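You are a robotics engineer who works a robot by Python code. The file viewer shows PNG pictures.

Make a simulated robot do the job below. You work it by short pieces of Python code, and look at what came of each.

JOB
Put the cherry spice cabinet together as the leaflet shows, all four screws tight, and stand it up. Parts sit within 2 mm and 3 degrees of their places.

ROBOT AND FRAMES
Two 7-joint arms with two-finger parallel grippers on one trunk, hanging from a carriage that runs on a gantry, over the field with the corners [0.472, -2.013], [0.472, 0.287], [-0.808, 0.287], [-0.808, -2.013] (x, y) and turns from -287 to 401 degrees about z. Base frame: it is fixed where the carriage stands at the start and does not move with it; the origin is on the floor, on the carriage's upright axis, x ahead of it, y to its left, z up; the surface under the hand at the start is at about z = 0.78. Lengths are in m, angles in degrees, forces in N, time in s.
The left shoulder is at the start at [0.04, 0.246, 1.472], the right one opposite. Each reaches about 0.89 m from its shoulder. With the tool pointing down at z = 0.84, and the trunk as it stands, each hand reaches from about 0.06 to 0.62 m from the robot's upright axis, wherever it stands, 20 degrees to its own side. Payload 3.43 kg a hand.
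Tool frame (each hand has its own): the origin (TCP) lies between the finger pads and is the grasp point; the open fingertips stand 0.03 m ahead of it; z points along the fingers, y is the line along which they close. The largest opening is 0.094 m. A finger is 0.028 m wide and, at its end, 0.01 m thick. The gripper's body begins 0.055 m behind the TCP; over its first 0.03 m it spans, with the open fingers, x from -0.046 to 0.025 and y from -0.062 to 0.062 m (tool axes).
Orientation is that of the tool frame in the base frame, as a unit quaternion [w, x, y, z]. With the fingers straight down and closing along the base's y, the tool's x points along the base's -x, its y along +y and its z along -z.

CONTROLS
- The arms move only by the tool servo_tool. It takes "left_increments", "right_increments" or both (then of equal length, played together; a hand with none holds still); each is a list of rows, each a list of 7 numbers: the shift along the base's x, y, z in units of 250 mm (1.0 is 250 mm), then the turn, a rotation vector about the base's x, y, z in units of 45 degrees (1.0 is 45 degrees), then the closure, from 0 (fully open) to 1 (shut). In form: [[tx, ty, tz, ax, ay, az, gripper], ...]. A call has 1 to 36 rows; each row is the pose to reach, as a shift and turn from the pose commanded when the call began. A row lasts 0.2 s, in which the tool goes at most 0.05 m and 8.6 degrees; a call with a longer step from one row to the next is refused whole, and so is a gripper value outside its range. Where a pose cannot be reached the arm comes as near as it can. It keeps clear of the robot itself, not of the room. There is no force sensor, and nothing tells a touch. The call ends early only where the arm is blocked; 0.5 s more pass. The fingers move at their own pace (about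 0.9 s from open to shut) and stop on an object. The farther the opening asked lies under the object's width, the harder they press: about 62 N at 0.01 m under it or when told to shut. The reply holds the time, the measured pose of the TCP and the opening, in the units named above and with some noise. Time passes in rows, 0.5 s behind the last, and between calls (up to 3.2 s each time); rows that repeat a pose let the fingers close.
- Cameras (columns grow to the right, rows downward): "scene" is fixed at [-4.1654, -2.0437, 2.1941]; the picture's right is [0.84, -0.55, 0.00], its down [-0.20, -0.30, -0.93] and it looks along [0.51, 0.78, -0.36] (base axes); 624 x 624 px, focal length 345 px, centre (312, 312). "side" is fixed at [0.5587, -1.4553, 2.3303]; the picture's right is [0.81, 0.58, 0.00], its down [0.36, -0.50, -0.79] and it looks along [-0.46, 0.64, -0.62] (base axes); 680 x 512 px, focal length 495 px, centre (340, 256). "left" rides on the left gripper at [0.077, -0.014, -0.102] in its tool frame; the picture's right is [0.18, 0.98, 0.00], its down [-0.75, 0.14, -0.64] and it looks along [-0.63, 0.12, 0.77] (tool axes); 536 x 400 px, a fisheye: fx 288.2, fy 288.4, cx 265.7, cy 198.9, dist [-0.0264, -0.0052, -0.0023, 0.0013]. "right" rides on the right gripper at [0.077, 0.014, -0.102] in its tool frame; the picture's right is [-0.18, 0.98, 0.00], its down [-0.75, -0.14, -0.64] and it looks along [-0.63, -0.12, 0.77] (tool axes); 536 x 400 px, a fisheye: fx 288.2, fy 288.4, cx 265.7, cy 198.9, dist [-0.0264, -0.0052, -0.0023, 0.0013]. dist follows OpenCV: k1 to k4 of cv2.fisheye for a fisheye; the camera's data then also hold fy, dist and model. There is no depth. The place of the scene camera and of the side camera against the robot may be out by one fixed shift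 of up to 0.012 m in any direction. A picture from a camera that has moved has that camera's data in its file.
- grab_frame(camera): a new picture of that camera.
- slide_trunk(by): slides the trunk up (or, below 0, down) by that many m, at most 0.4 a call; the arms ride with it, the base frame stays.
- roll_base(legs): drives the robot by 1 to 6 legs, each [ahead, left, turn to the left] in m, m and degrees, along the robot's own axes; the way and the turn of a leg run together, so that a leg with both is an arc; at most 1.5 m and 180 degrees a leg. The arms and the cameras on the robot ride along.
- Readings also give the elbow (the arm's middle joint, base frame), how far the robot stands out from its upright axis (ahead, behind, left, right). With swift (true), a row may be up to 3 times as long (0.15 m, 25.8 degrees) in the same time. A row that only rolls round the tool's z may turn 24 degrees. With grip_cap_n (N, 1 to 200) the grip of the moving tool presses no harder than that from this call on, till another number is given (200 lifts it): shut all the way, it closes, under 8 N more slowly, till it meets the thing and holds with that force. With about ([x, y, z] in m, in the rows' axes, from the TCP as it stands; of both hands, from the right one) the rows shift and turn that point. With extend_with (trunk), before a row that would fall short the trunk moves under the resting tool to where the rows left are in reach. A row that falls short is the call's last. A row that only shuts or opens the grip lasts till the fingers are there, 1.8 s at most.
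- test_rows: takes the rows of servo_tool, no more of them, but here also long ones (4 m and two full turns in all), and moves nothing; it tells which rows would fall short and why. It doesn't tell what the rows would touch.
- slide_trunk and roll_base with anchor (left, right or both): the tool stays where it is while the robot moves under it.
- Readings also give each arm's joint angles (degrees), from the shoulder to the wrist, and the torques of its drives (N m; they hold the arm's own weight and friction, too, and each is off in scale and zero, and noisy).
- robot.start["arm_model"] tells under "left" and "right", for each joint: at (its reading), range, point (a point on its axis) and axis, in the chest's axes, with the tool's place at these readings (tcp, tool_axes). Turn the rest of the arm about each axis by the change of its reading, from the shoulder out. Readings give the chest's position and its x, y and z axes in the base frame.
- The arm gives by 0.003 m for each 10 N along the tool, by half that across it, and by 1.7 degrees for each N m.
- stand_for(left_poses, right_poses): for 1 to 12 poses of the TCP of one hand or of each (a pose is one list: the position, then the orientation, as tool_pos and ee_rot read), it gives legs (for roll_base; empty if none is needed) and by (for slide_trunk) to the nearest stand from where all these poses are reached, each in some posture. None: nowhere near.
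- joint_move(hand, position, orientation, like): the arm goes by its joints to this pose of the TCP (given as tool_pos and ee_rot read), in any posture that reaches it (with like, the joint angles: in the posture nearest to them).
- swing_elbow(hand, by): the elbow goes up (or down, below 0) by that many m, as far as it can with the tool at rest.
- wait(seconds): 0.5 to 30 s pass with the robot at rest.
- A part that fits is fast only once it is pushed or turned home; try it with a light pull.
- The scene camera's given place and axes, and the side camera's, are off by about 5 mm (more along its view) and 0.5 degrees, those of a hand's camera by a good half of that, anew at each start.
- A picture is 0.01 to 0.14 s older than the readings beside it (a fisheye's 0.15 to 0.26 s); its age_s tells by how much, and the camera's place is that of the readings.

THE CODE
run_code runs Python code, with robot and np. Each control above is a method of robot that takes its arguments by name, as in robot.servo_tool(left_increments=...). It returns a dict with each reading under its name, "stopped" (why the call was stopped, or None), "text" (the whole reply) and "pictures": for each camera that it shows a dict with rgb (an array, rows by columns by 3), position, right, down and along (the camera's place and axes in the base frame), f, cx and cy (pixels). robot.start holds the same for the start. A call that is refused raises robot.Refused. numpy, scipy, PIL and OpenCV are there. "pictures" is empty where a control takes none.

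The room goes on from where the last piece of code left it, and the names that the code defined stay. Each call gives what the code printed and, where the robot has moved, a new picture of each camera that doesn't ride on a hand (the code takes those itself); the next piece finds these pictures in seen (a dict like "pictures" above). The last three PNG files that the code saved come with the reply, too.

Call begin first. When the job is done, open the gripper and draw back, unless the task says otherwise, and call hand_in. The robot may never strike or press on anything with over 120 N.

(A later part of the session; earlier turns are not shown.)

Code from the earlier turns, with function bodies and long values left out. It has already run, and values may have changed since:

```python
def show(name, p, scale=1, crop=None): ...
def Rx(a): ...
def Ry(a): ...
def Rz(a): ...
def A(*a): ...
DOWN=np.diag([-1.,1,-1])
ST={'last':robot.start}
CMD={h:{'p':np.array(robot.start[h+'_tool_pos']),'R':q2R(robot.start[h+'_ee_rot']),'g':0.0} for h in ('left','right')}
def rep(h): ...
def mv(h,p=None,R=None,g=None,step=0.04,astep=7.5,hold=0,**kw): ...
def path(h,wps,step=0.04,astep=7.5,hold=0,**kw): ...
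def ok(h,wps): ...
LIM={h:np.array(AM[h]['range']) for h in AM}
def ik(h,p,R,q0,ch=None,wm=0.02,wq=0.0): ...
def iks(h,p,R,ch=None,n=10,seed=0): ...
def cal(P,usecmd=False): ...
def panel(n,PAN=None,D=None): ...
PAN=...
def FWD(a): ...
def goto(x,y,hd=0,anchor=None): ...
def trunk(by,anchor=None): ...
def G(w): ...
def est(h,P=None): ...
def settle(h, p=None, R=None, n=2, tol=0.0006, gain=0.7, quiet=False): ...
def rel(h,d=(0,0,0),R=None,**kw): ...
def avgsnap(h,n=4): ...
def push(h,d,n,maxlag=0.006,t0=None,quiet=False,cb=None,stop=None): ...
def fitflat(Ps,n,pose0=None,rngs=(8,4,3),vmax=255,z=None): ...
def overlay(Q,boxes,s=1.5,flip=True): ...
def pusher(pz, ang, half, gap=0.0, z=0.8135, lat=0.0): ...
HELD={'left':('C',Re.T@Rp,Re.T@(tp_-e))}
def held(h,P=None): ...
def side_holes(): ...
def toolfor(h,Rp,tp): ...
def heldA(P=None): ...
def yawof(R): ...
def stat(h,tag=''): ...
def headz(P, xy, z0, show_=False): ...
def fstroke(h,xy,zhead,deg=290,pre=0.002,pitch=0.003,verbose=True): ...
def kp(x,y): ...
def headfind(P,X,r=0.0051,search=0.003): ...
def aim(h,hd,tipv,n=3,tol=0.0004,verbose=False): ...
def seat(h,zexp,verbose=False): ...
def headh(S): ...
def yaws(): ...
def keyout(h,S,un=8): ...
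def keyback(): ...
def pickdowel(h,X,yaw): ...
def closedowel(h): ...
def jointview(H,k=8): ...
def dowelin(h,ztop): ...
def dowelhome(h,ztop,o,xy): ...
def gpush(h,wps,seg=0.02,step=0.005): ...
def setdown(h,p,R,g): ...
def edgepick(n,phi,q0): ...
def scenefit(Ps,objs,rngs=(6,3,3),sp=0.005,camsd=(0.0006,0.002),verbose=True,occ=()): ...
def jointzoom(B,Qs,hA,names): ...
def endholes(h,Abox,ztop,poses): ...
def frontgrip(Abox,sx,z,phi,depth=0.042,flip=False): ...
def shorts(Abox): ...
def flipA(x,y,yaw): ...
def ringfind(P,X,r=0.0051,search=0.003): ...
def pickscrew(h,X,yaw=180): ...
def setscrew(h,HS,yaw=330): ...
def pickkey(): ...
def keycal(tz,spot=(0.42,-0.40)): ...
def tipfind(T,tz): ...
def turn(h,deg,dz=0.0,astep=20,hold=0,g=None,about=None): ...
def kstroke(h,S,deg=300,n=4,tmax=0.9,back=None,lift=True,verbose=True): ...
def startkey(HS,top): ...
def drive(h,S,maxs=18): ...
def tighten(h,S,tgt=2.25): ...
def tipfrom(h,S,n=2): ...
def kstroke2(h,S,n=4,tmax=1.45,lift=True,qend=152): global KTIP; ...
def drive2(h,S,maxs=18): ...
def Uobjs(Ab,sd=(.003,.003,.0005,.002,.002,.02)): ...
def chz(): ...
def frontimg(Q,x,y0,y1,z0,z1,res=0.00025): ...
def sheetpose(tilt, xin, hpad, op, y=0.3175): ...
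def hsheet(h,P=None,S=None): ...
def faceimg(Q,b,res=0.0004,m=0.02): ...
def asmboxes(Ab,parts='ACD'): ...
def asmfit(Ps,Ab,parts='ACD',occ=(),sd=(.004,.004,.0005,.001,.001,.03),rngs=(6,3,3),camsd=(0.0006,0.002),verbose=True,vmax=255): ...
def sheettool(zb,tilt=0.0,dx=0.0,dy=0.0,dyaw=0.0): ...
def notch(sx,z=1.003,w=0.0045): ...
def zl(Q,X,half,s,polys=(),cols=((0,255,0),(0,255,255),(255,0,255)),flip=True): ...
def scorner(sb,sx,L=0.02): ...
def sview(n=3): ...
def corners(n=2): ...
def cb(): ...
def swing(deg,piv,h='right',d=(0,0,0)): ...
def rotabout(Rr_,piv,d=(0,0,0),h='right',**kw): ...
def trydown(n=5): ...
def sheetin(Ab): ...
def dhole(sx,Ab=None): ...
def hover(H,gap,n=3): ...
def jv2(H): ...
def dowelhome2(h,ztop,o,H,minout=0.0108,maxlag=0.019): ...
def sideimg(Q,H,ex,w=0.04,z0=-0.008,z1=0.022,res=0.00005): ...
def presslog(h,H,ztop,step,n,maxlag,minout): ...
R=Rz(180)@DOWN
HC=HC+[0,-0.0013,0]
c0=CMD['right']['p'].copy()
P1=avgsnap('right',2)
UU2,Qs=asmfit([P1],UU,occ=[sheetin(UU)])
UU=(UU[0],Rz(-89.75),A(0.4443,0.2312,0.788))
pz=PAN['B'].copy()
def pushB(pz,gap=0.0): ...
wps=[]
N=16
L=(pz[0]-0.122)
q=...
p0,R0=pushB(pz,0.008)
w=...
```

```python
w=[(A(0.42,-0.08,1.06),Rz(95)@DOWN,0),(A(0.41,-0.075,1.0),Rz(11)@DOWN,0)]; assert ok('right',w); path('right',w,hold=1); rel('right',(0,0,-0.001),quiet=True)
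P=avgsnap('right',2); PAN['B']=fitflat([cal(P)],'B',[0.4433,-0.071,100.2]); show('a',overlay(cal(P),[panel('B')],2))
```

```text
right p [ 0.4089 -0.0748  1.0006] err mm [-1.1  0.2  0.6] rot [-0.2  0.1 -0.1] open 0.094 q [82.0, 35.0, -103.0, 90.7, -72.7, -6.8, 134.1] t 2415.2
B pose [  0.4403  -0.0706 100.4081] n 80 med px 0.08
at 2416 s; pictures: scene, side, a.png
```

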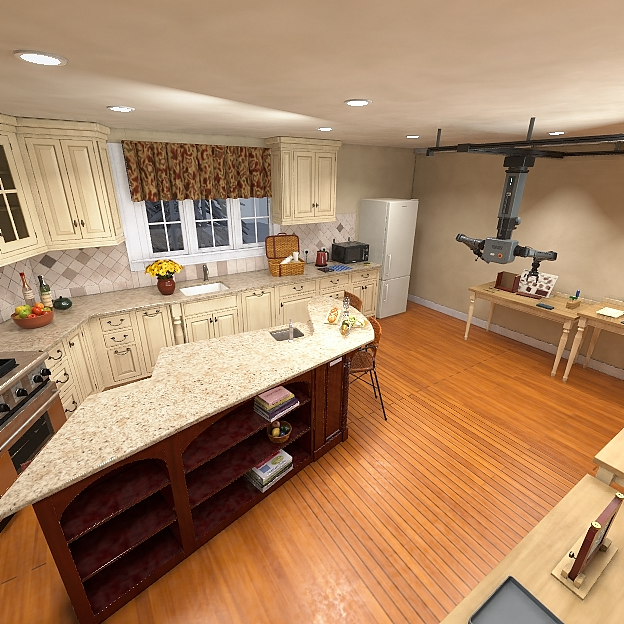

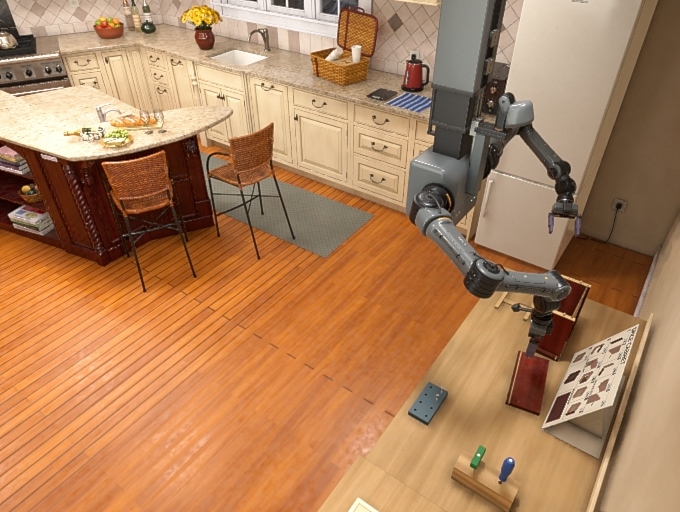

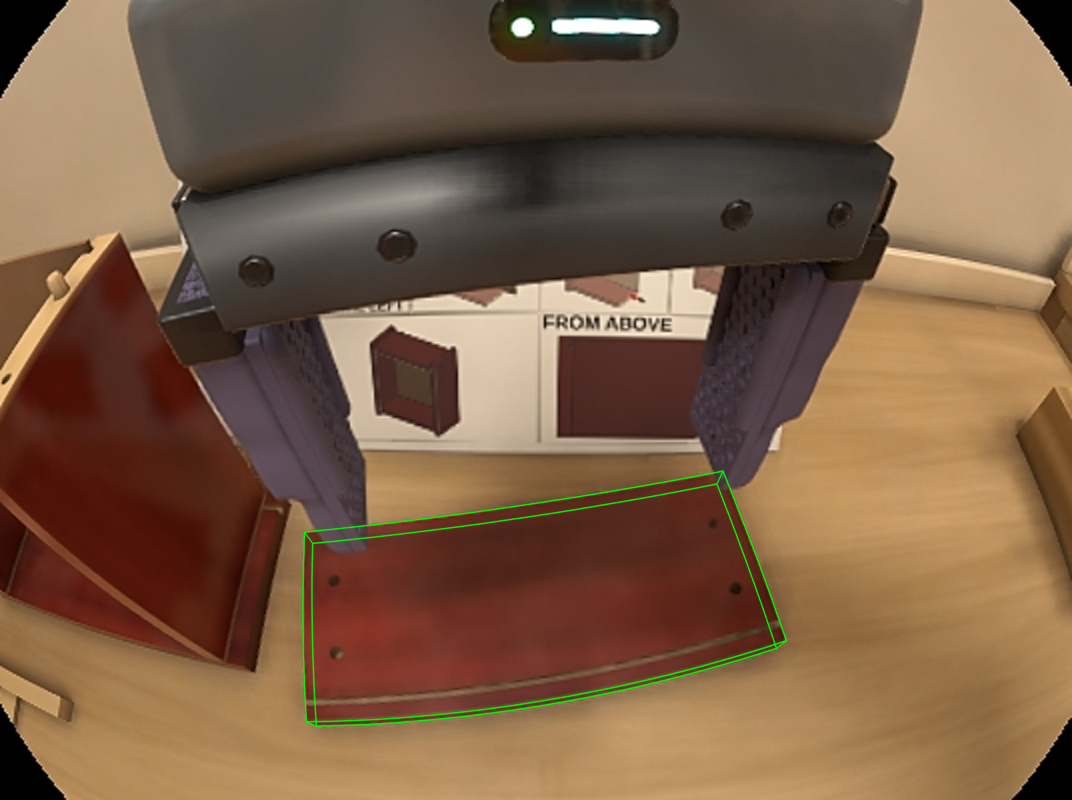

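```python
pz=PAN['B'].copy(); wps=[]; qs=[]; q=pz.copy(); N=16; L=(pz[0]-0.122)
for i in range(N):
    da=(90-pz[2])/10 if i<10 else 0; a=np.radians(q[2]+da/2+90); q=q+A(np.cos(a)*L/N/0.997,np.sin(a)*L/N/0.997,da); wps.append(pushB(q)); qs.append(q)
p0,R0=pushB(pz,0.008); print(p0)
setdown('right',p0,R0,0)
dz=CMD['right']['p'][2]-p0[2]; print('cmd offset',CMD['right']['p']-p0)
gpush('right',[pushB(pz)]+wps[:11])
P=avgsnap('right',2); PAN['B']=qs[10]; show('a',overlay(cal(P),[panel('B')],1.5))
```

```text
[ 0.521  -0.0557  0.8135]
NOTE: ['right hand out of reach, approached as far as the arm can: row 1 (row 1: joint 3 at its end (1 is at the shoulder); short by 0.007 m and 0.0 degrees)']
STOPPED None
right p [ 0.5196 -0.0557  0.8275] err mm [-1.5  0.3  8.3] rot [0.1 0.1 0.1] open 0.094 q [64.1, -5.1, -147.8, 14.7, -39.9, 37.6, 131.0] t 2421.7
Traceback (most recent call last):
  File "code33", line 9, in push
    rel(h,d,quiet=True); e,Re=est(h); err=e-CMD[h]['p']; lag=-err@u; w=wrench(h,t0); out.append((e,lag,w))
    ~~~^^^^^^^^^^^^^^^^
  File "code28", line 15, in rel
    return mv(h,CMD[h]['p']+np.array(d,float),None if R is None else R@CMD[h]['R'],**kw)
  File "code2", line 73, in mv
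    return play({h:rows},**kw)
  File "code10", line 21, in play
    raise RuntimeError('stopped')
RuntimeError: stopped
at 2422 s; pictures: scene, side
```

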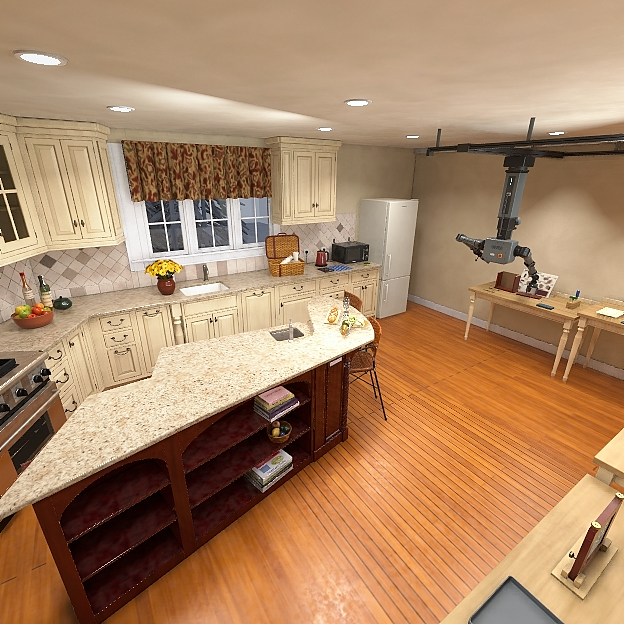

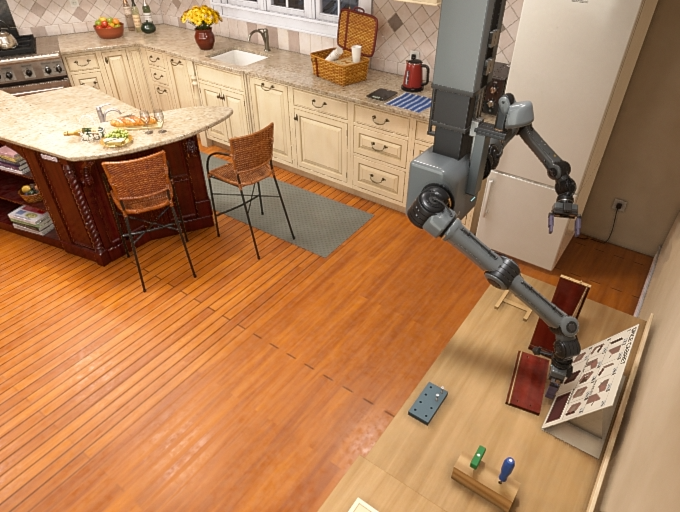

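```python
mv('right',p0+[-0.01,0,0.12],R0,step=0.02,hold=1)
rel('left',(0,0,0.04),quiet=True)
trunk(-0.08)
print(ok('right',[(p0+[0,0,0.03],R0,0),(p0,R0,0)]+[x+(None,) for x in wps[1:11:3]]))
```

```text
right p [ 0.5122 -0.0546  0.9337] err mm [1.2 1.1 0.2] rot [ 0.2 -0.2 -0.3] open 0.094 q [82.2, 13.2, -121.6, 53.4, -57.7, 12.7, 125.4] t 2423.4
chest [-0.0815, 0.1302, 1.3241] [('left', array([0.3205, 0.4841, 1.0976])), ('right', array([ 0.5123, -0.0546,  0.8536]))]
True
at 2427 s; pictures: scene, side
```

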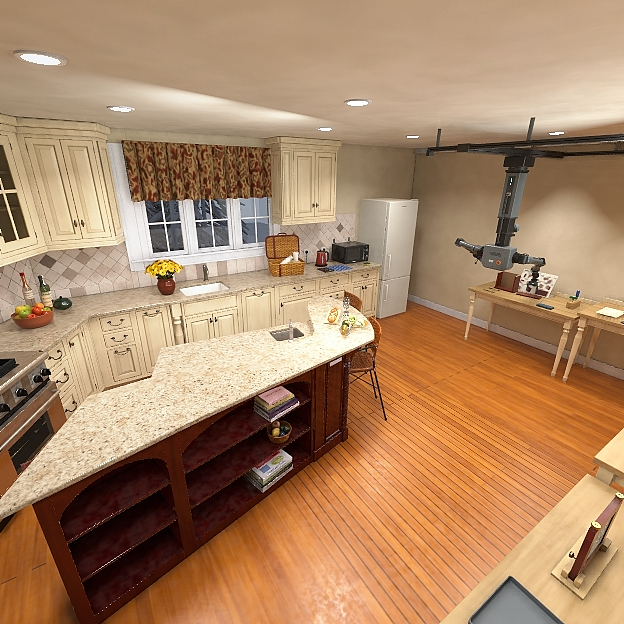

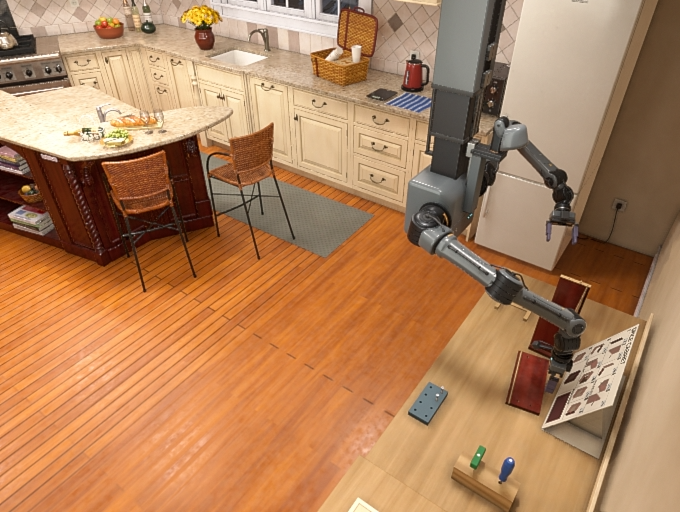

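```python
mv('right',p0+[0,0,0.03],R0,step=0.01,quiet=True); rel('right',(0,0,-0.006),quiet=True); settle('right',p0+[0,0,0.024],R0,n=1,quiet=True)
o=push('right',(0,0,-0.006),4,maxlag=0.0035,quiet=True,t0=np.zeros(7)); print('down at',o[-1][0],'want',p0); assert abs(o[-1][0][2]-p0[2])<0.003
gpush('right',[pushB(pz)]+wps[:11])
P=avgsnap('right',2); PAN['B']=qs[10]; show('a',overlay(cal(P),[panel('B')],1.5))
```

```text
down at [ 0.5218 -0.0568  0.8148] want [ 0.521  -0.0557  0.8135]
push errs [[0, -2, 0], [0, 0, 0], [1, 0, -1], [0, 0, -1], [2, 1, -1], [1, 0, 0], [0, -2, -2]]
at 2449 s; pictures: scene, side, a.png
```

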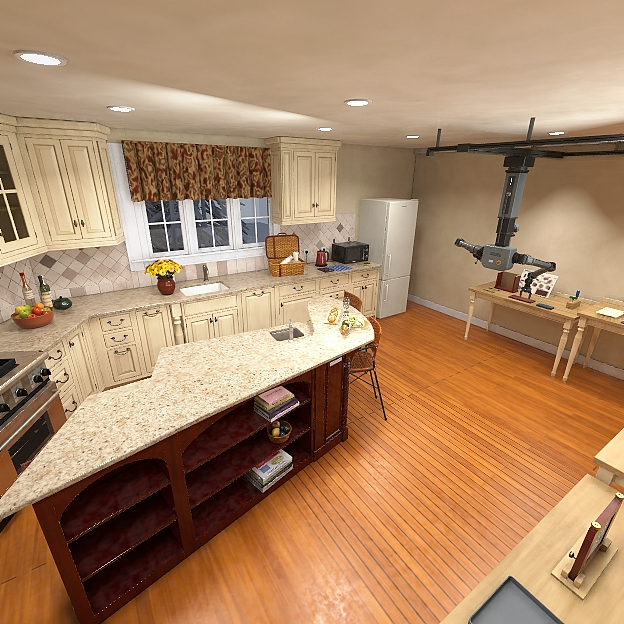

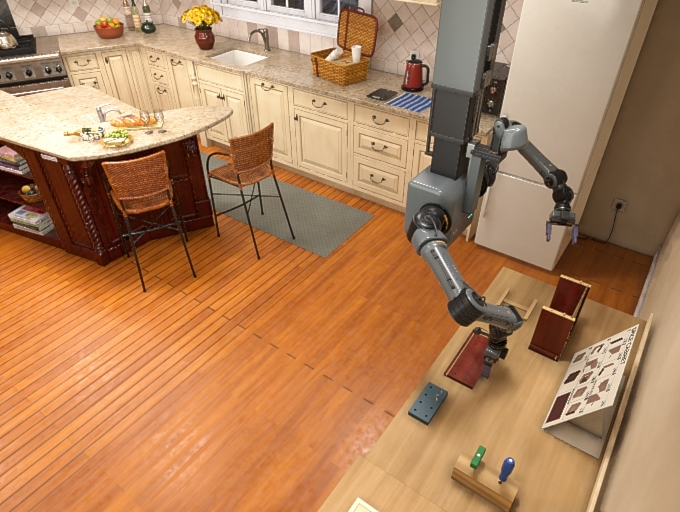

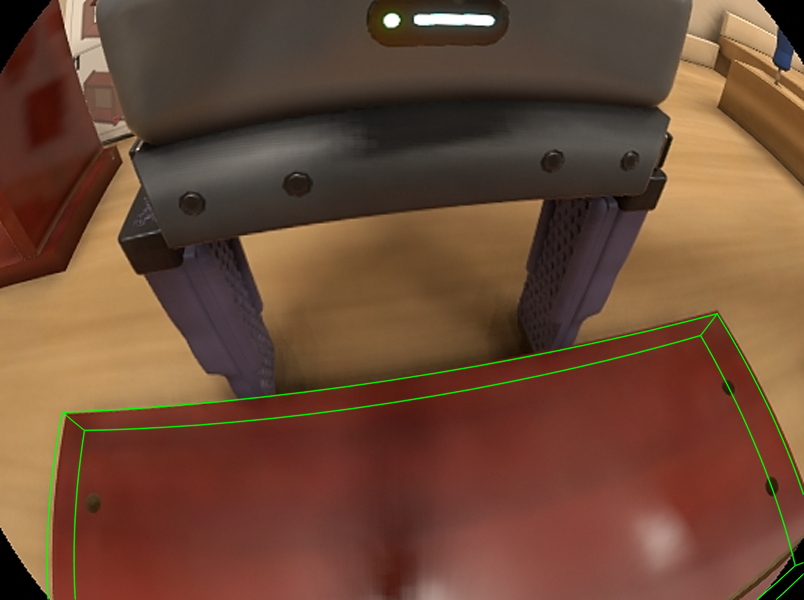

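```python
PAN['B']=fitflat([cal(P)],'B',qs[10])
rel('right',(0.008,0,0),step=0.004,quiet=True); rel('right',(0,0,0.04),step=0.01,quiet=True)
goto(-0.20,0.13,anchor='right')
pz=PAN['B'].copy(); pz[2]=90; p0,R0=pushB(pz,0.008); pe,_=pushB(A(0.121,pz[1],90))
assert ok('right',[(p0+[0,0,0.03],R0,0),(p0,R0,0),(pe,R0,0)])
mv('right',p0+[0,0,0.03],R0,step=0.01,quiet=True); rel('right',(0,0,-0.006),quiet=True); settle('right',p0+[0,0,0.024],R0,n=1,quiet=True)
o=push('right',(0,0,-0.006),4,maxlag=0.0035,quiet=True,t0=np.zeros(7)); print('down at',o[-1][0],'want',p0); assert abs(o[-1][0][2]-p0[2])<0.003
gpush('right',[(pe+[0.02,0,0],R0)]); gpush('right',[(pe,R0)],step=0.003)
rel('right',(0.01,0,0),step=0.004,quiet=True); rel('right',(0,0,0.05),step=0.01,quiet=True); mv('right',(0.12,pz[1],0.97),hold=1,quiet=True); rel('right',(0,0,0.001),quiet=True)
P=avgsnap('right',2); PAN['B']=fitflat([cal(P)],'B',[0.121,pz[1],90]); show('a',overlay(cal(P),[panel('B')],1.5))
```

```text
B pose [ 0.2224 -0.0911 90.4907] n 58 med px 0.07
base [-0.2     0.1357 -0.4   ] chest [-0.1985, 0.1334, 1.3244] [('left', array([0.2048, 0.4869, 1.0973])), ('right', array([ 0.3037, -0.0859,  0.853 ]))]
down at [ 0.3055 -0.0916  0.8136] want [ 0.3044 -0.0911  0.8135]
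push errs [[0, -1, -1], [0, -2, 1], [2, -1, 2], [1, -3, 0], [1, -2, -1]]
push errs [[-1, -1, -1], [1, -1, 0]]
B pose [ 0.1211 -0.0921 89.9317] n 74 med px 0.07
at 2473 s; pictures: scene, side, a.png
```

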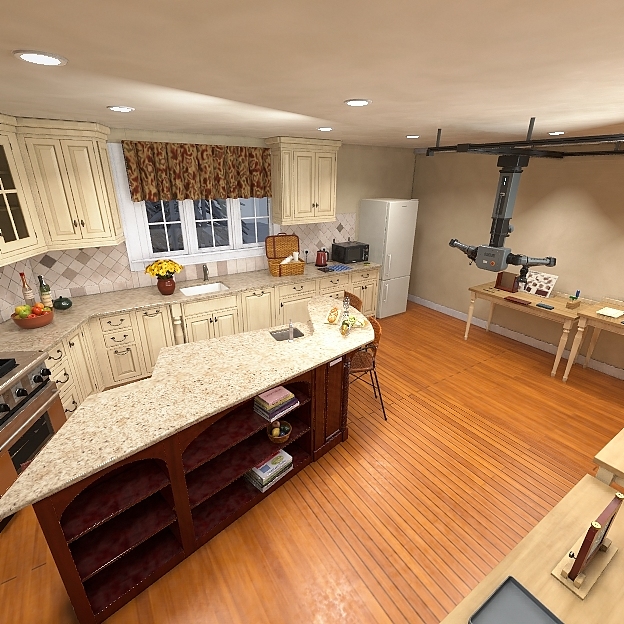

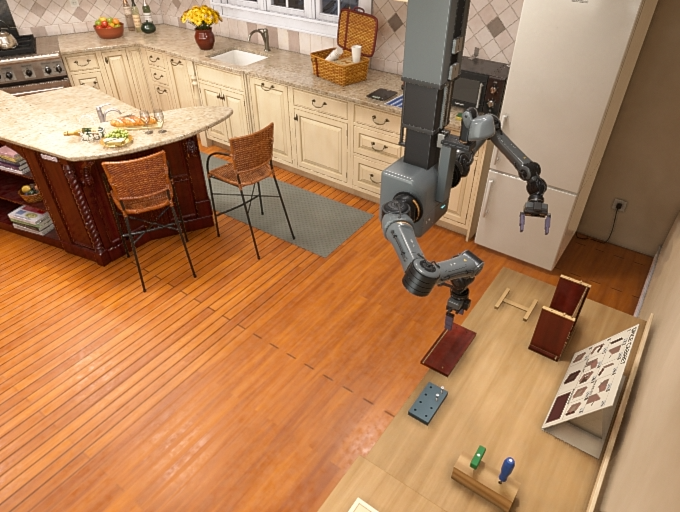

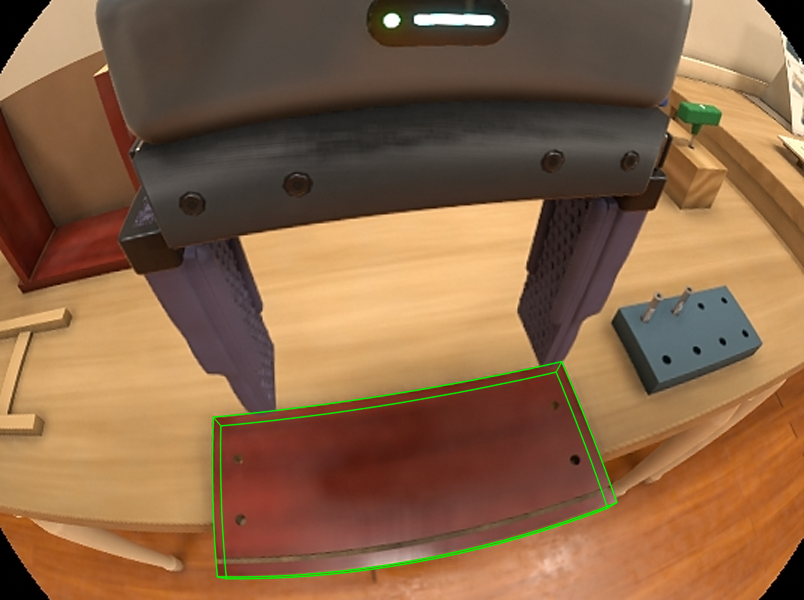

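```python
print(LIM)
ch=A(*ST['last']['chest position'])
res=[]
for x in (0.35,0.42,0.5):
  for z in (-0.45,-0.35,-0.25):
    for phi in (180,270):
        c=ch+[x,0,z]; Rl=Rz(-90)@FWD(phi); Rr=Rl@Rx(180)
        ql,el,ml=ik('left',c-Rl[:,2]*0.0475,Rl,[10,30,-60,90,-30,0,20 if phi==180 else -70])
        qr,er,mr=ik('right',c-Rr[:,2]*0.025,Rr,[10,30,-60,90,-30,0,0]) if False else (None,0,0)
        s=iks('right',c-Rr[:,2]*0.025,Rr,n=6)
        print(x,z,phi,np.round(ql),round(el,3),round(ml),'|',[(np.round(a[0]).tolist(),round(a[1])) for a in s[:2]])
```

```text
{'left': array([[ -66.,  170.],
       [ -23.,  147.],
       [-147.,  147.],
       [   2.,  144.],
       [ -84.,   84.],
       [-115.,  115.],
       [-172.,  172.]]), 'right': array([[ -66.,  170.],
       [ -23.,  147.],
       [-147.,  147.],
       [   2.,  144.],
       [ -84.,   84.],
       [-115.,  115.],
       [-172.,  172.]])}
0.35 -0.45 180 [ 18.  41. -60.  87. -31.  44.  16.] 0.0 53 | [([21.0, 39.0, -65.0, 86.0, -27.0, 42.0, 19.0], 57)]
0.35 -0.45 270 [ 19.  42. -63.  87. -28.  44. -72.] 0.0 56 | [([21.0, 39.0, -64.0, 86.0, -28.0, 42.0, -72.0], 56), ([36.0, 42.0, -91.0, 88.0, 1.0, 45.0, -55.0], 56)]
0.35 -0.35 180 [ 16.  49. -53. 106. -29.  35.  28.] 0.0 38 | [([21.0, 47.0, -59.0, 106.0, -25.0, 33.0, 30.0], 38)]
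0.35 -0.35 270 [ 17.  50. -54. 106. -28.  36. -61.] 0.0 38 | [([16.0, 44.0, -52.0, 105.0, -32.0, 32.0, -63.0], 39), ([43.0, 51.0, -91.0, 106.0, 1.0, 35.0, -48.0], 38)]
0.35 -0.25 180 [ 14.  53. -40. 121. -32.  29.  41.] 0.0 23 | [([17.0, 49.0, -44.0, 120.0, -32.0, 26.0, 40.0], 24), ([27.0, 54.0, -58.0, 120.0, -20.0, 27.0, 44.0], 24)]
0.35 -0.25 270 [ 14.  53. -40. 121. -31.  29. -49.] 0.0 23 | [([16.0, 48.0, -43.0, 120.0, -33.0, 25.0, -50.0], 24), ([35.0, 57.0, -69.0, 121.0, -13.0, 28.0, -43.0], 23)]
0.42 -0.45 180 [ 28.  36. -64.  74. -32.  49.  18.] 0.0 52 | [([29.0, 33.0, -65.0, 73.0, -32.0, 48.0, 19.0], 52)]
0.42 -0.45 270 [ 29.  36. -66.  75. -30.  50. -70.] 0.0 54 | [([36.0, 35.0, -80.0, 75.0, -13.0, 50.0, -58.0], 58), ([30.0, 33.0, -67.0, 74.0, -30.0, 48.0, -70.0], 54)]
0.42 -0.35 180 [ 27.  45. -57.  95. -30.  40.  31.] 0.0 49 | [([35.0, 43.0, -69.0, 94.0, -21.0, 40.0, 36.0], 50)]
0.42 -0.35 270 [ 28.  45. -58.  95. -29.  41. -59.] 0.0 49 | [([28.0, 40.0, -57.0, 93.0, -32.0, 38.0, -60.0], 51), ([44.0, 45.0, -85.0, 95.0, -5.0, 41.0, -45.0], 49)]
0.42 -0.25 180 [ 29.  50. -50. 109. -30.  34.  44.] 0.0 35 | [([34.0, 48.0, -57.0, 108.0, -26.0, 32.0, 45.0], 36)]
0.42 -0.25 270 [ 29.  50. -50. 109. -30.  34. -46.] 0.0 35 | [([31.0, 46.0, -52.0, 108.0, -30.0, 31.0, -46.0], 36), ([57.0, 52.0, -91.0, 109.0, 0.0, 34.0, -33.0], 35)]
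0.5 -0.45 180 [ 41.  27. -72.  54. -33.  60.  20.] 0.0 50 | [([42.0, 24.0, -74.0, 54.0, -29.0, 58.0, 24.0], 47)]
0.5 -0.45 270 [ 41.  27. -73.  55. -30.  60. -68.] 0.0 50 | [([42.0, 24.0, -76.0, 54.0, -26.0, 59.0, -64.0], 47)]
0.5 -0.35 180 [ 40.  37. -63.  78. -32.  48.  32.] 0.0 52 | [([43.0, 35.0, -68.0, 77.0, -27.0, 47.0, 35.0], 57)]
0.5 -0.35 270 [ 40.  38. -64.  78. -31.  48. -58.] 0.0 53 | [([49.0, 37.0, -81.0, 79.0, -11.0, 49.0, -44.0], 60), ([41.0, 34.0, -65.0, 77.0, -31.0, 46.0, -58.0], 53)]
0.5 -0.25 180 [ 42.  44. -58.  93. -31.  41.  45.] 0.0 51 | [([44.0, 40.0, -59.0, 92.0, -31.0, 39.0, 44.0], 52), ([49.0, 43.0, -69.0, 93.0, -21.0, 40.0, 50.0], 51)]
0.5 -0.25 270 [ 42.  44. -58.  93. -30.  41. -45.] 0.0 51 | [([44.0, 40.0, -59.0, 92.0, -30.0, 39.0, -45.0], 52), ([56.0, 44.0, -81.0, 93.0, -9.0, 41.0, -33.0], 51)]
at 2473 s; pictures: none, as the robot has not moved
```

```python
mv('right',(0.15,-0.15,1.0),Rz(90)@DOWN,quiet=True)
goto(-0.50,-0.21); trunk(1.29-chz())
yB=PAN['B'][1]; R=FWD(90); p=A(-0.06,yB+0.05,0.85)
w=[(A(-0.08,0.05,0.93),Rz(-20)@FWD(180),None),(p,R,G(0.05))]; assert ok('left',w); path('left',w,hold=1)
pk=A(PAN['B'][0]-0.06+0.0135,yB,0.788)
mv('left',pk-[0.07,0,0],hold=1,quiet=True); rel('left',(0.002,0,0),quiet=True)
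P=avgsnap('left',2); show('a',np.rot90(overlay(cal(P),[panel('B')],2,flip=False),-1))
```

```text
base [-0.4903 -0.2117 -0.4   ] chest [-0.4916, -0.2097, 1.3253] [('left', array([-0.0885,  0.1433,  1.0985])), ('right', array([-0.142 , -0.495 ,  1.0001]))]
chest [-0.4907, -0.211, 1.2907] [('left', array([-0.0883,  0.1433,  1.063 ])), ('right', array([-0.142 , -0.4947,  0.9655]))]
left p [-0.0593 -0.0402  0.8466] err mm [ 0.7  1.9 -3.4] rot [ 0.1  0.  -0.1] open 0.0497 q [-0.5, 30.7, -66.4, 95.3, 66.9, -1.7, 115.8] t 2485.3
at 2488 s; pictures: scene, side, a.png
```

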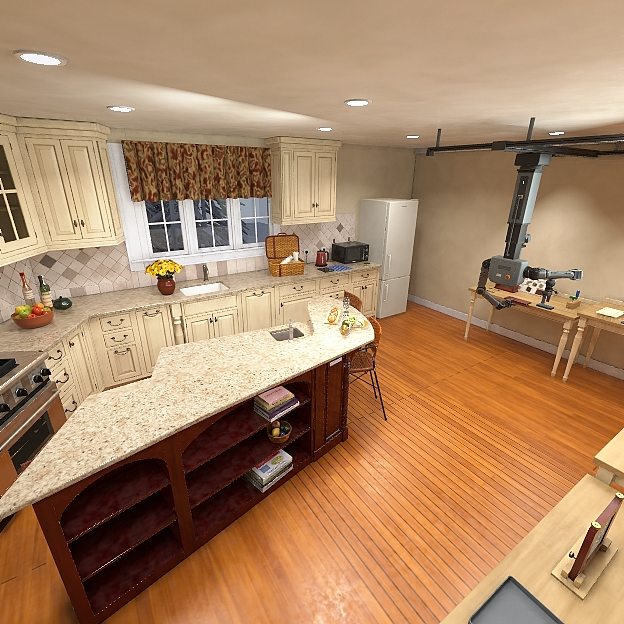

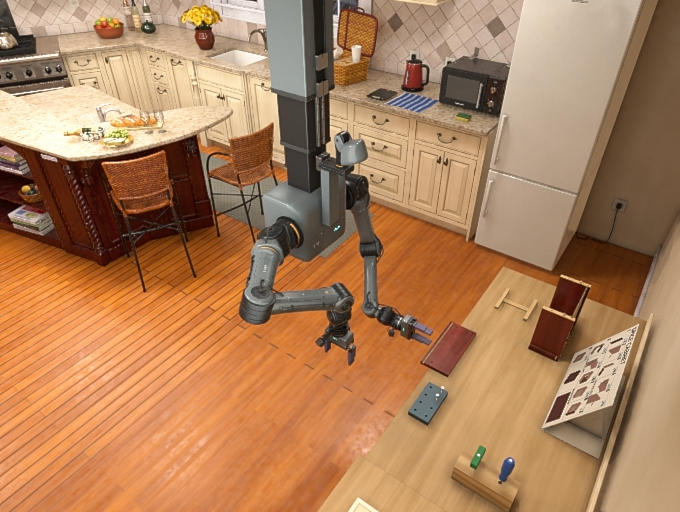

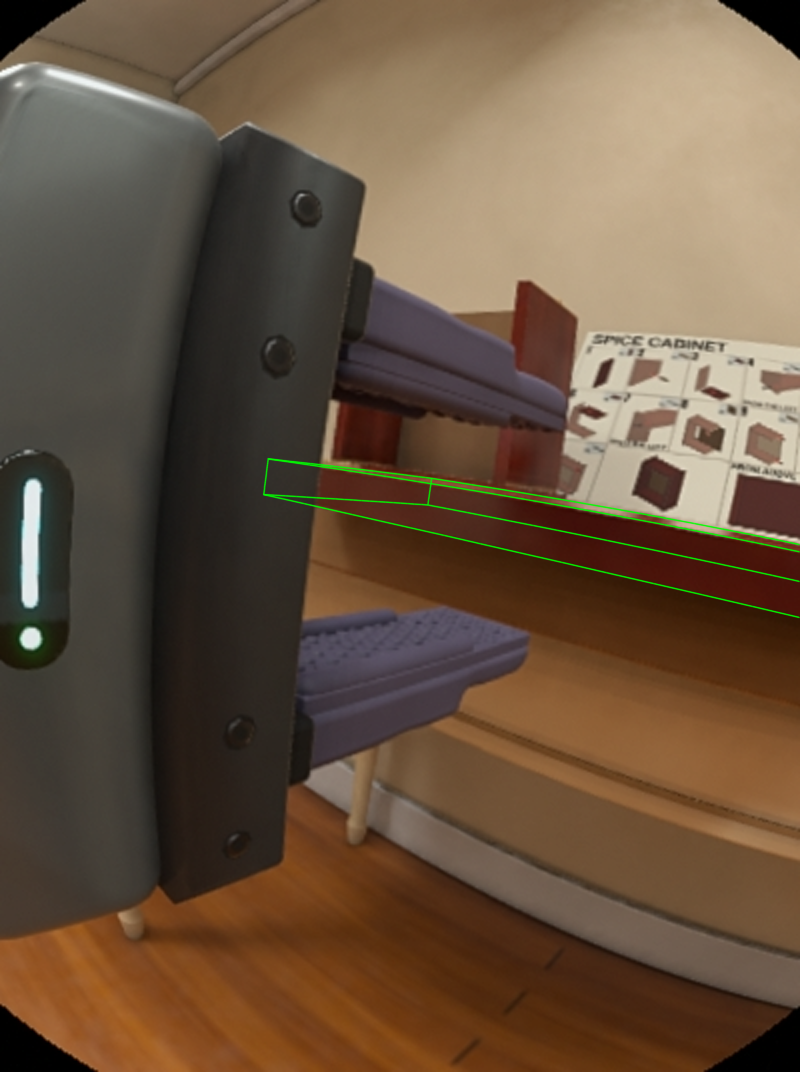

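```python
d,Rp,tp_=panel('B'); pk=A(0.0725,yB,0.788)
mv('left',pk-[0.008,0,0],step=0.01,quiet=True); settle('left',pk,R,n=3)
mv('left',g=G(0.026),hold=1,quiet=True); mv('left',g=1,hold=4)
e,Re=est('left'); tr=Re.T@(tp_-e); tr[1]=0; HELD['left']=('B',R.T@Rp,tr); print(HELD['left'])
rel('left',(0,0,0.03),step=0.005,hold=1,quiet=True); rel('left',(0,0,0.03),step=0.01,hold=1)
P=avgsnap('left',2); show('a',np.rot90(overlay(cal(P),[held('left',P)],2,flip=False),-1))
```

```text
settle left [ 8.6 -1.4 -0.9] [-0.16  0.08  0.21]
  settle left [ 3.1  0.1 -0. ] [-0.14  0.06  0.21]
  settle left [ 0.1 -0.8  2. ] [-0.18  0.07  0.18]
  settle left [-0.4  0.9 -1.3] [-0.19  0.07  0.21]
left p [ 0.0732 -0.0925  0.788 ] err mm [ 0.4  1.1 -0.8] rot [ 0.1  0.  -0.1] open 0.0201 q [14.4, 10.3, -61.2, 58.1, 56.2, 3.3, 127.3] t 2495.5
('B', array([[-1.    , -0.0012,  0.    ],
       [-0.    , -0.    , -1.    ],
       [ 0.0012, -1.    ,  0.    ]]), array([-0.0008,  0.    ,  0.0479]))
left p [ 0.0729 -0.0941  0.8483] err mm [ 0.1 -0.5 -0.5] rot [ 0.2  0.2 -0.2] open 0.0201 q [14.0, 17.3, -62.2, 75.8, 56.0, -5.9, 119.6] t 2498.5
at 2499 s; pictures: scene, side, a.png
```

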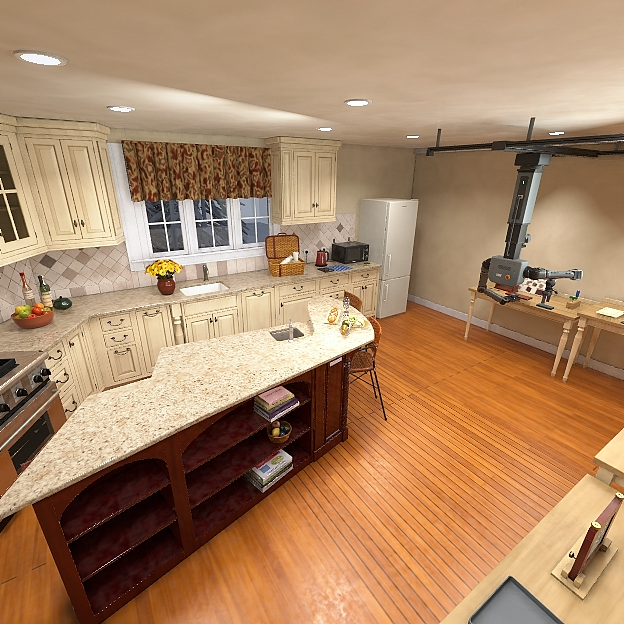

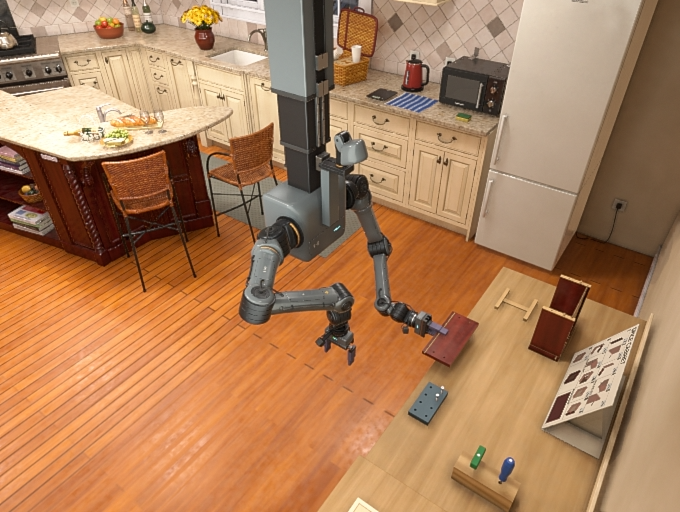

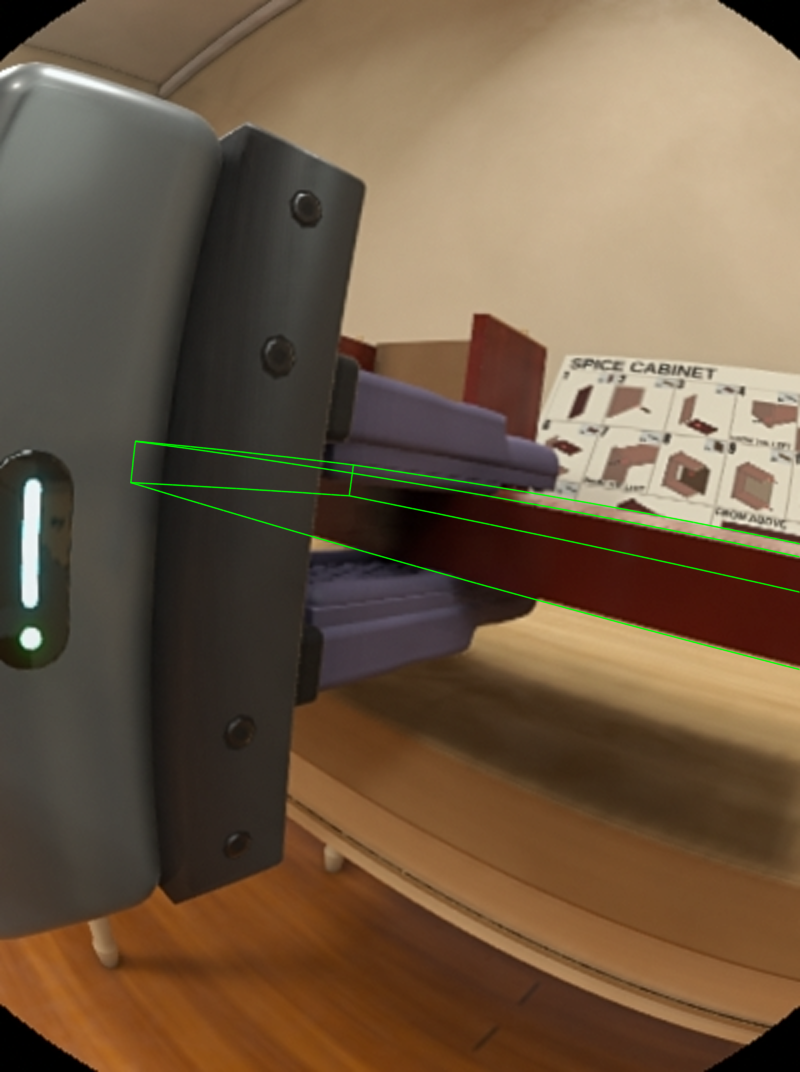

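```python
mv('left',(-0.03,-0.09,0.88),step=0.02,quiet=True)
trunk(1.40-chz())
ch=A(*ST['last']['chest position']); c=ch+[0.44,0,-0.40]; Rl=Rz(-90)@FWD(270); pl=c-Rl[:,2]*0.048
w=[(A(-0.04,-0.10,1.0),Rz(-30)@FWD(135),None),(A(-0.05,-0.13,1.0),Rz(-60)@FWD(200),None),(pl,Rl,None)]; assert ok('left',w)
Rr=Rl@Rx(180); pr=c-Rr[:,2]*0.025
w2=[(pr+[-0.02,-0.2,0.04],Rz(90)@Ry(45)@FWD(180),G(0.05)),(pr+[0,-0.16,0],Rz(90)@FWD(180),None),(pr+[0,-0.13,0],Rr,None)]; assert ok('right',w2+[(pr,Rr,None)])
path('left',w,step=0.02,astep=5,hold=1); rel('left',(0,0,0.001),quiet=True); settle('left',pl,Rl,n=1)
path('right',w2,hold=1); rel('right',(0,0.002,0),quiet=True)
PR=avgsnap('right',2); PL=avgsnap('left',2); bb=held('left',PL)
show('a',np.hstack([np.rot90(overlay(cal(PR),[bb],1.7,flip=False),-1),np.rot90(overlay(cal(PL),[bb],1.7,flip=False),1)]))
```

```text
chest [-0.492, -0.2115, 1.3999] [('left', array([-0.0314, -0.0895,  0.9889])), ('right', array([-0.1416, -0.4951,  1.0755]))]
left p [-0.0508 -0.1639  1.0005] err mm [ 1.2 -0.4  0.6] rot [ 0.2 -0.2 -0.1] open 0.0201 q [58.5, 39.1, -116.7, 81.4, 30.5, 46.2, -26.1] t 2512.3
  settle left [-1.6 -0.9 -1.5] [-0.18  0.18  0.08]
  settle left [-0.8  1.   0.7] [-0.23  0.2   0.09]
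right p [-0.0528 -0.3665  1.0006] err mm [-0.8  0.   0.7] rot [ 0.2 -0.3  0.2] open 0.0502 q [57.7, 47.6, -116.8, 77.5, 35.4, 58.9, -22.0] t 2519.6
at 2521 s; pictures: scene, side, a.png
```

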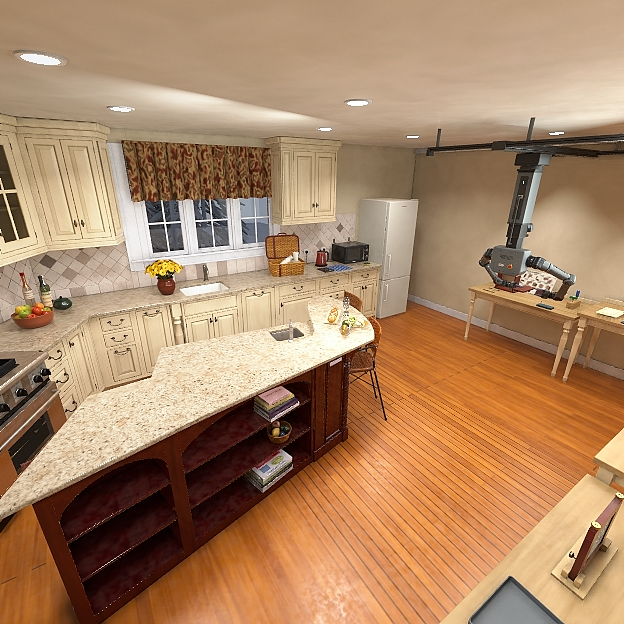

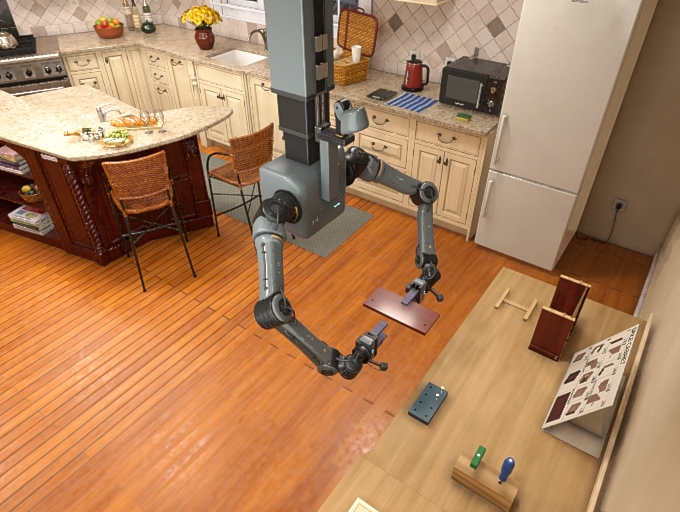

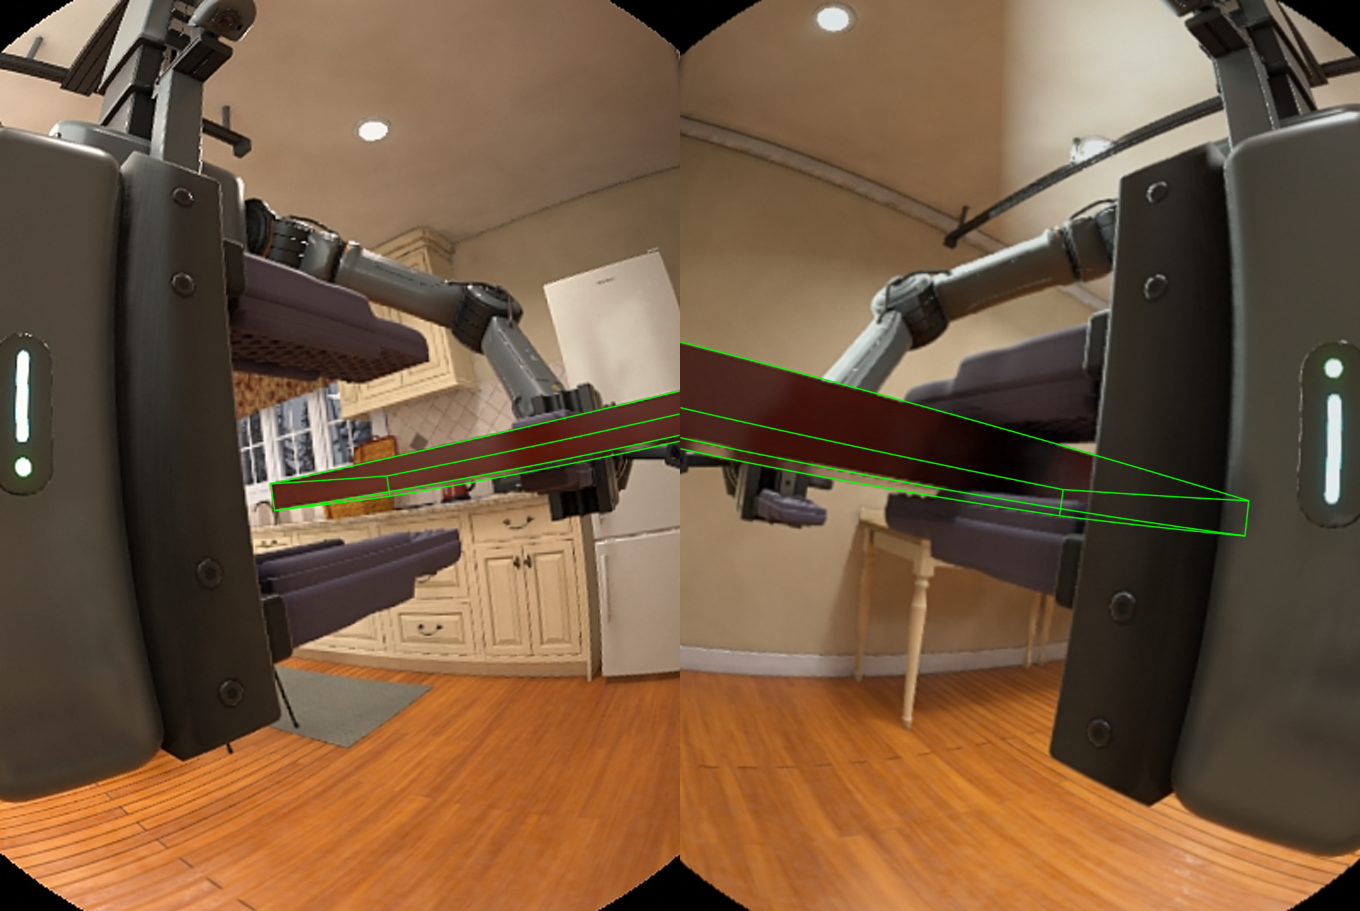

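```python
pr=bb[2]-Rr[:,2]*0.025
mv('right',pr-Rr[:,2]*0.07,step=0.02,quiet=True); mv('right',pr-Rr[:,2]*0.003,step=0.01,quiet=True); settle('right',pr,Rr,n=2)
mv('right',g=G(0.026),hold=2,quiet=True); mv('right',g=1,hold=4)
bb=held('left',avgsnap('left',1)); e,Re=est('right'); Rrel=Re.T@bb[1]; trel=Re.T@(bb[2]-e); print(Rrel,trel)
assert ST['last']['right_opening']>0.018
mv('left',g=G(0.05),hold=4,quiet=True); rel('left',-Rl[:,2]*0.05,step=0.01,quiet=True); rel('left',-Rl[:,2]*0.06,step=0.02,hold=1); rep('right')
```

```text
settle right [-0.9  2.9  0.5] [-0.2   0.15 -0.09]
  settle right [ 1.5  1.2 -0.8] [-0.23  0.14 -0.08]
  settle right [ 0.3 -1.1  0.6] [-0.23  0.12 -0.11]
right p [-0.0539 -0.2379  0.9987] err mm [-2.3 -0.3 -0. ] rot [ 0.3 -0.2  0.2] open 0.0201 q [58.8, 35.4, -118.0, 80.1, 32.3, 44.7, -24.7] t 2529.6
[[-1.      0.0034  0.0003]
 [ 0.0003  0.0025  1.    ]
 [ 0.0034  1.     -0.0025]] [ 0.0014 -0.0005  0.025 ]
left p [-0.0508 -0.0488  0.9988] err mm [ 2.3  5.4 -1.1] rot [ 0.2 -0.2 -0. ] open 0.0499 q [57.0, 49.2, -115.9, 77.9, 34.5, 59.2, -22.6] t 2534.5
right p [-0.0524 -0.2366  0.9988] err mm [-0.8  1.   0.1] rot [ 0.2 -0.   0.2] open 0.0201 q [58.9, 35.3, -118.1, 80.0, 32.1, 44.5, -24.8] t 2534.5
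at 2534 s; pictures: scene, side
```

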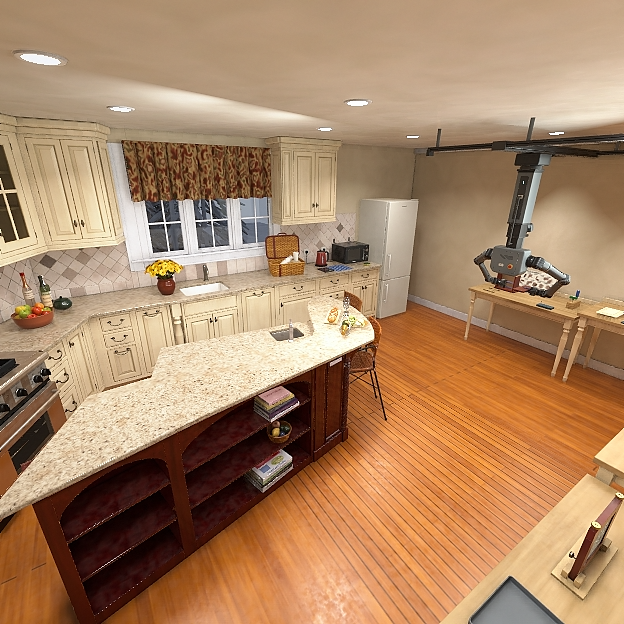

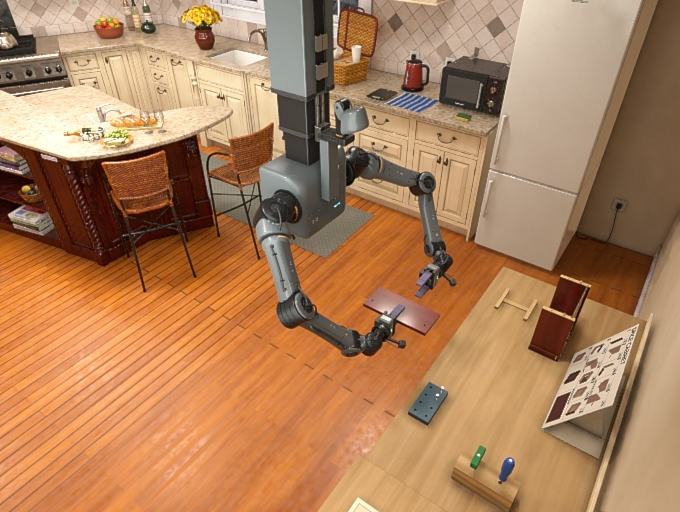

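```python
RB0=np.array([[-1,0,0],[0,0,1],[0,1,0.]]); HELD['right']=('B',Ry(0.19)@RB0,A(0.0008,0,0.0245)); print(HELD['right'][1])
w=[(A(-0.05,0.08,1.03),Rl,None),(A(-0.06,0.13,1.10),Rz(-80)@Ry(25)@FWD(225),0),(A(-0.08,0.14,1.14),Rz(-70)@Ry(45)@FWD(180),0)]; assert ok('left',w); path('left',w)
Bt=asmboxes(UU,'B')['B']; pB,RB=toolfor('right',Bt[1],Bt[2]); print(pB,RB)
for bx in (-0.04,-0.08,-0.12):
  for cz in (1.42,1.47):
    chh=(A(bx,0.28,cz),np.eye(3))
    q,e,m=ik('right',pB+[0,0,0.02],RB,[10,30,-60,90,50,0,-70],chh); q2,e2,m2=ik('left',A(0.464,0.231,1.05),Rz(180)@DOWN,[90,20,-110,90,-60,0,0],chh)
    print(bx,cz,np.round(q),round(e,3),round(m),'|',np.round(q2),round(e2,3),round(m2))
```

```text
[[-1.      0.0033  0.    ]
 [ 0.      0.      1.    ]
 [ 0.0033  1.      0.    ]]
left p [-0.0793  0.1412  1.1396] err mm [ 0.7  1.2 -0.4] rot [-0.  -0.4 -0.1] open 0.0938 q [98.1, 92.2, -109.7, 115.4, -46.5, 26.6, 49.5] t 2538.9
[0.4198 0.2318 1.011 ] [[ 0.0077  0.      1.    ]
 [-1.      0.      0.0077]
 [ 0.     -1.      0.    ]]
-0.04 1.42 [ -8.   8. -50.  98.  50.   3. -88.] 0.0 31 | [  93.   -6. -117.   69.  -65.   12.  -13.] 0.0 17
-0.04 1.47 [ -7.   6. -50.  87.  50.   9. -82.] 0.0 29 | [  85.   -7. -114.   62.  -66.    6.  -19.] 0.0 16
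-0.08 1.42 [ -1.   7. -50.  93.  50.  -0. -85.] 0.0 30 | [  91.  -10. -118.   55.  -67.   17.  -22.] 0.0 13
-0.08 1.47 [ -1.   5. -50.  82.  50.   6. -79.] 0.0 28 | [  83.  -12. -115.   46.  -68.   11.  -28.] 0.001 11
-0.12 1.42 [  5.   7. -51.  87.  50.  -3. -81.] 0.0 30 | [  90.  -18. -128.   38.  -64.   29.  -27.] 0.001 5
-0.12 1.47 [  6.   4. -51.  76.  50.   4. -75.] 0.0 27 | [  84.  -22. -138.   31.  -57.   34.  -24.] 0.002 1
at 2539 s; pictures: scene, side
```

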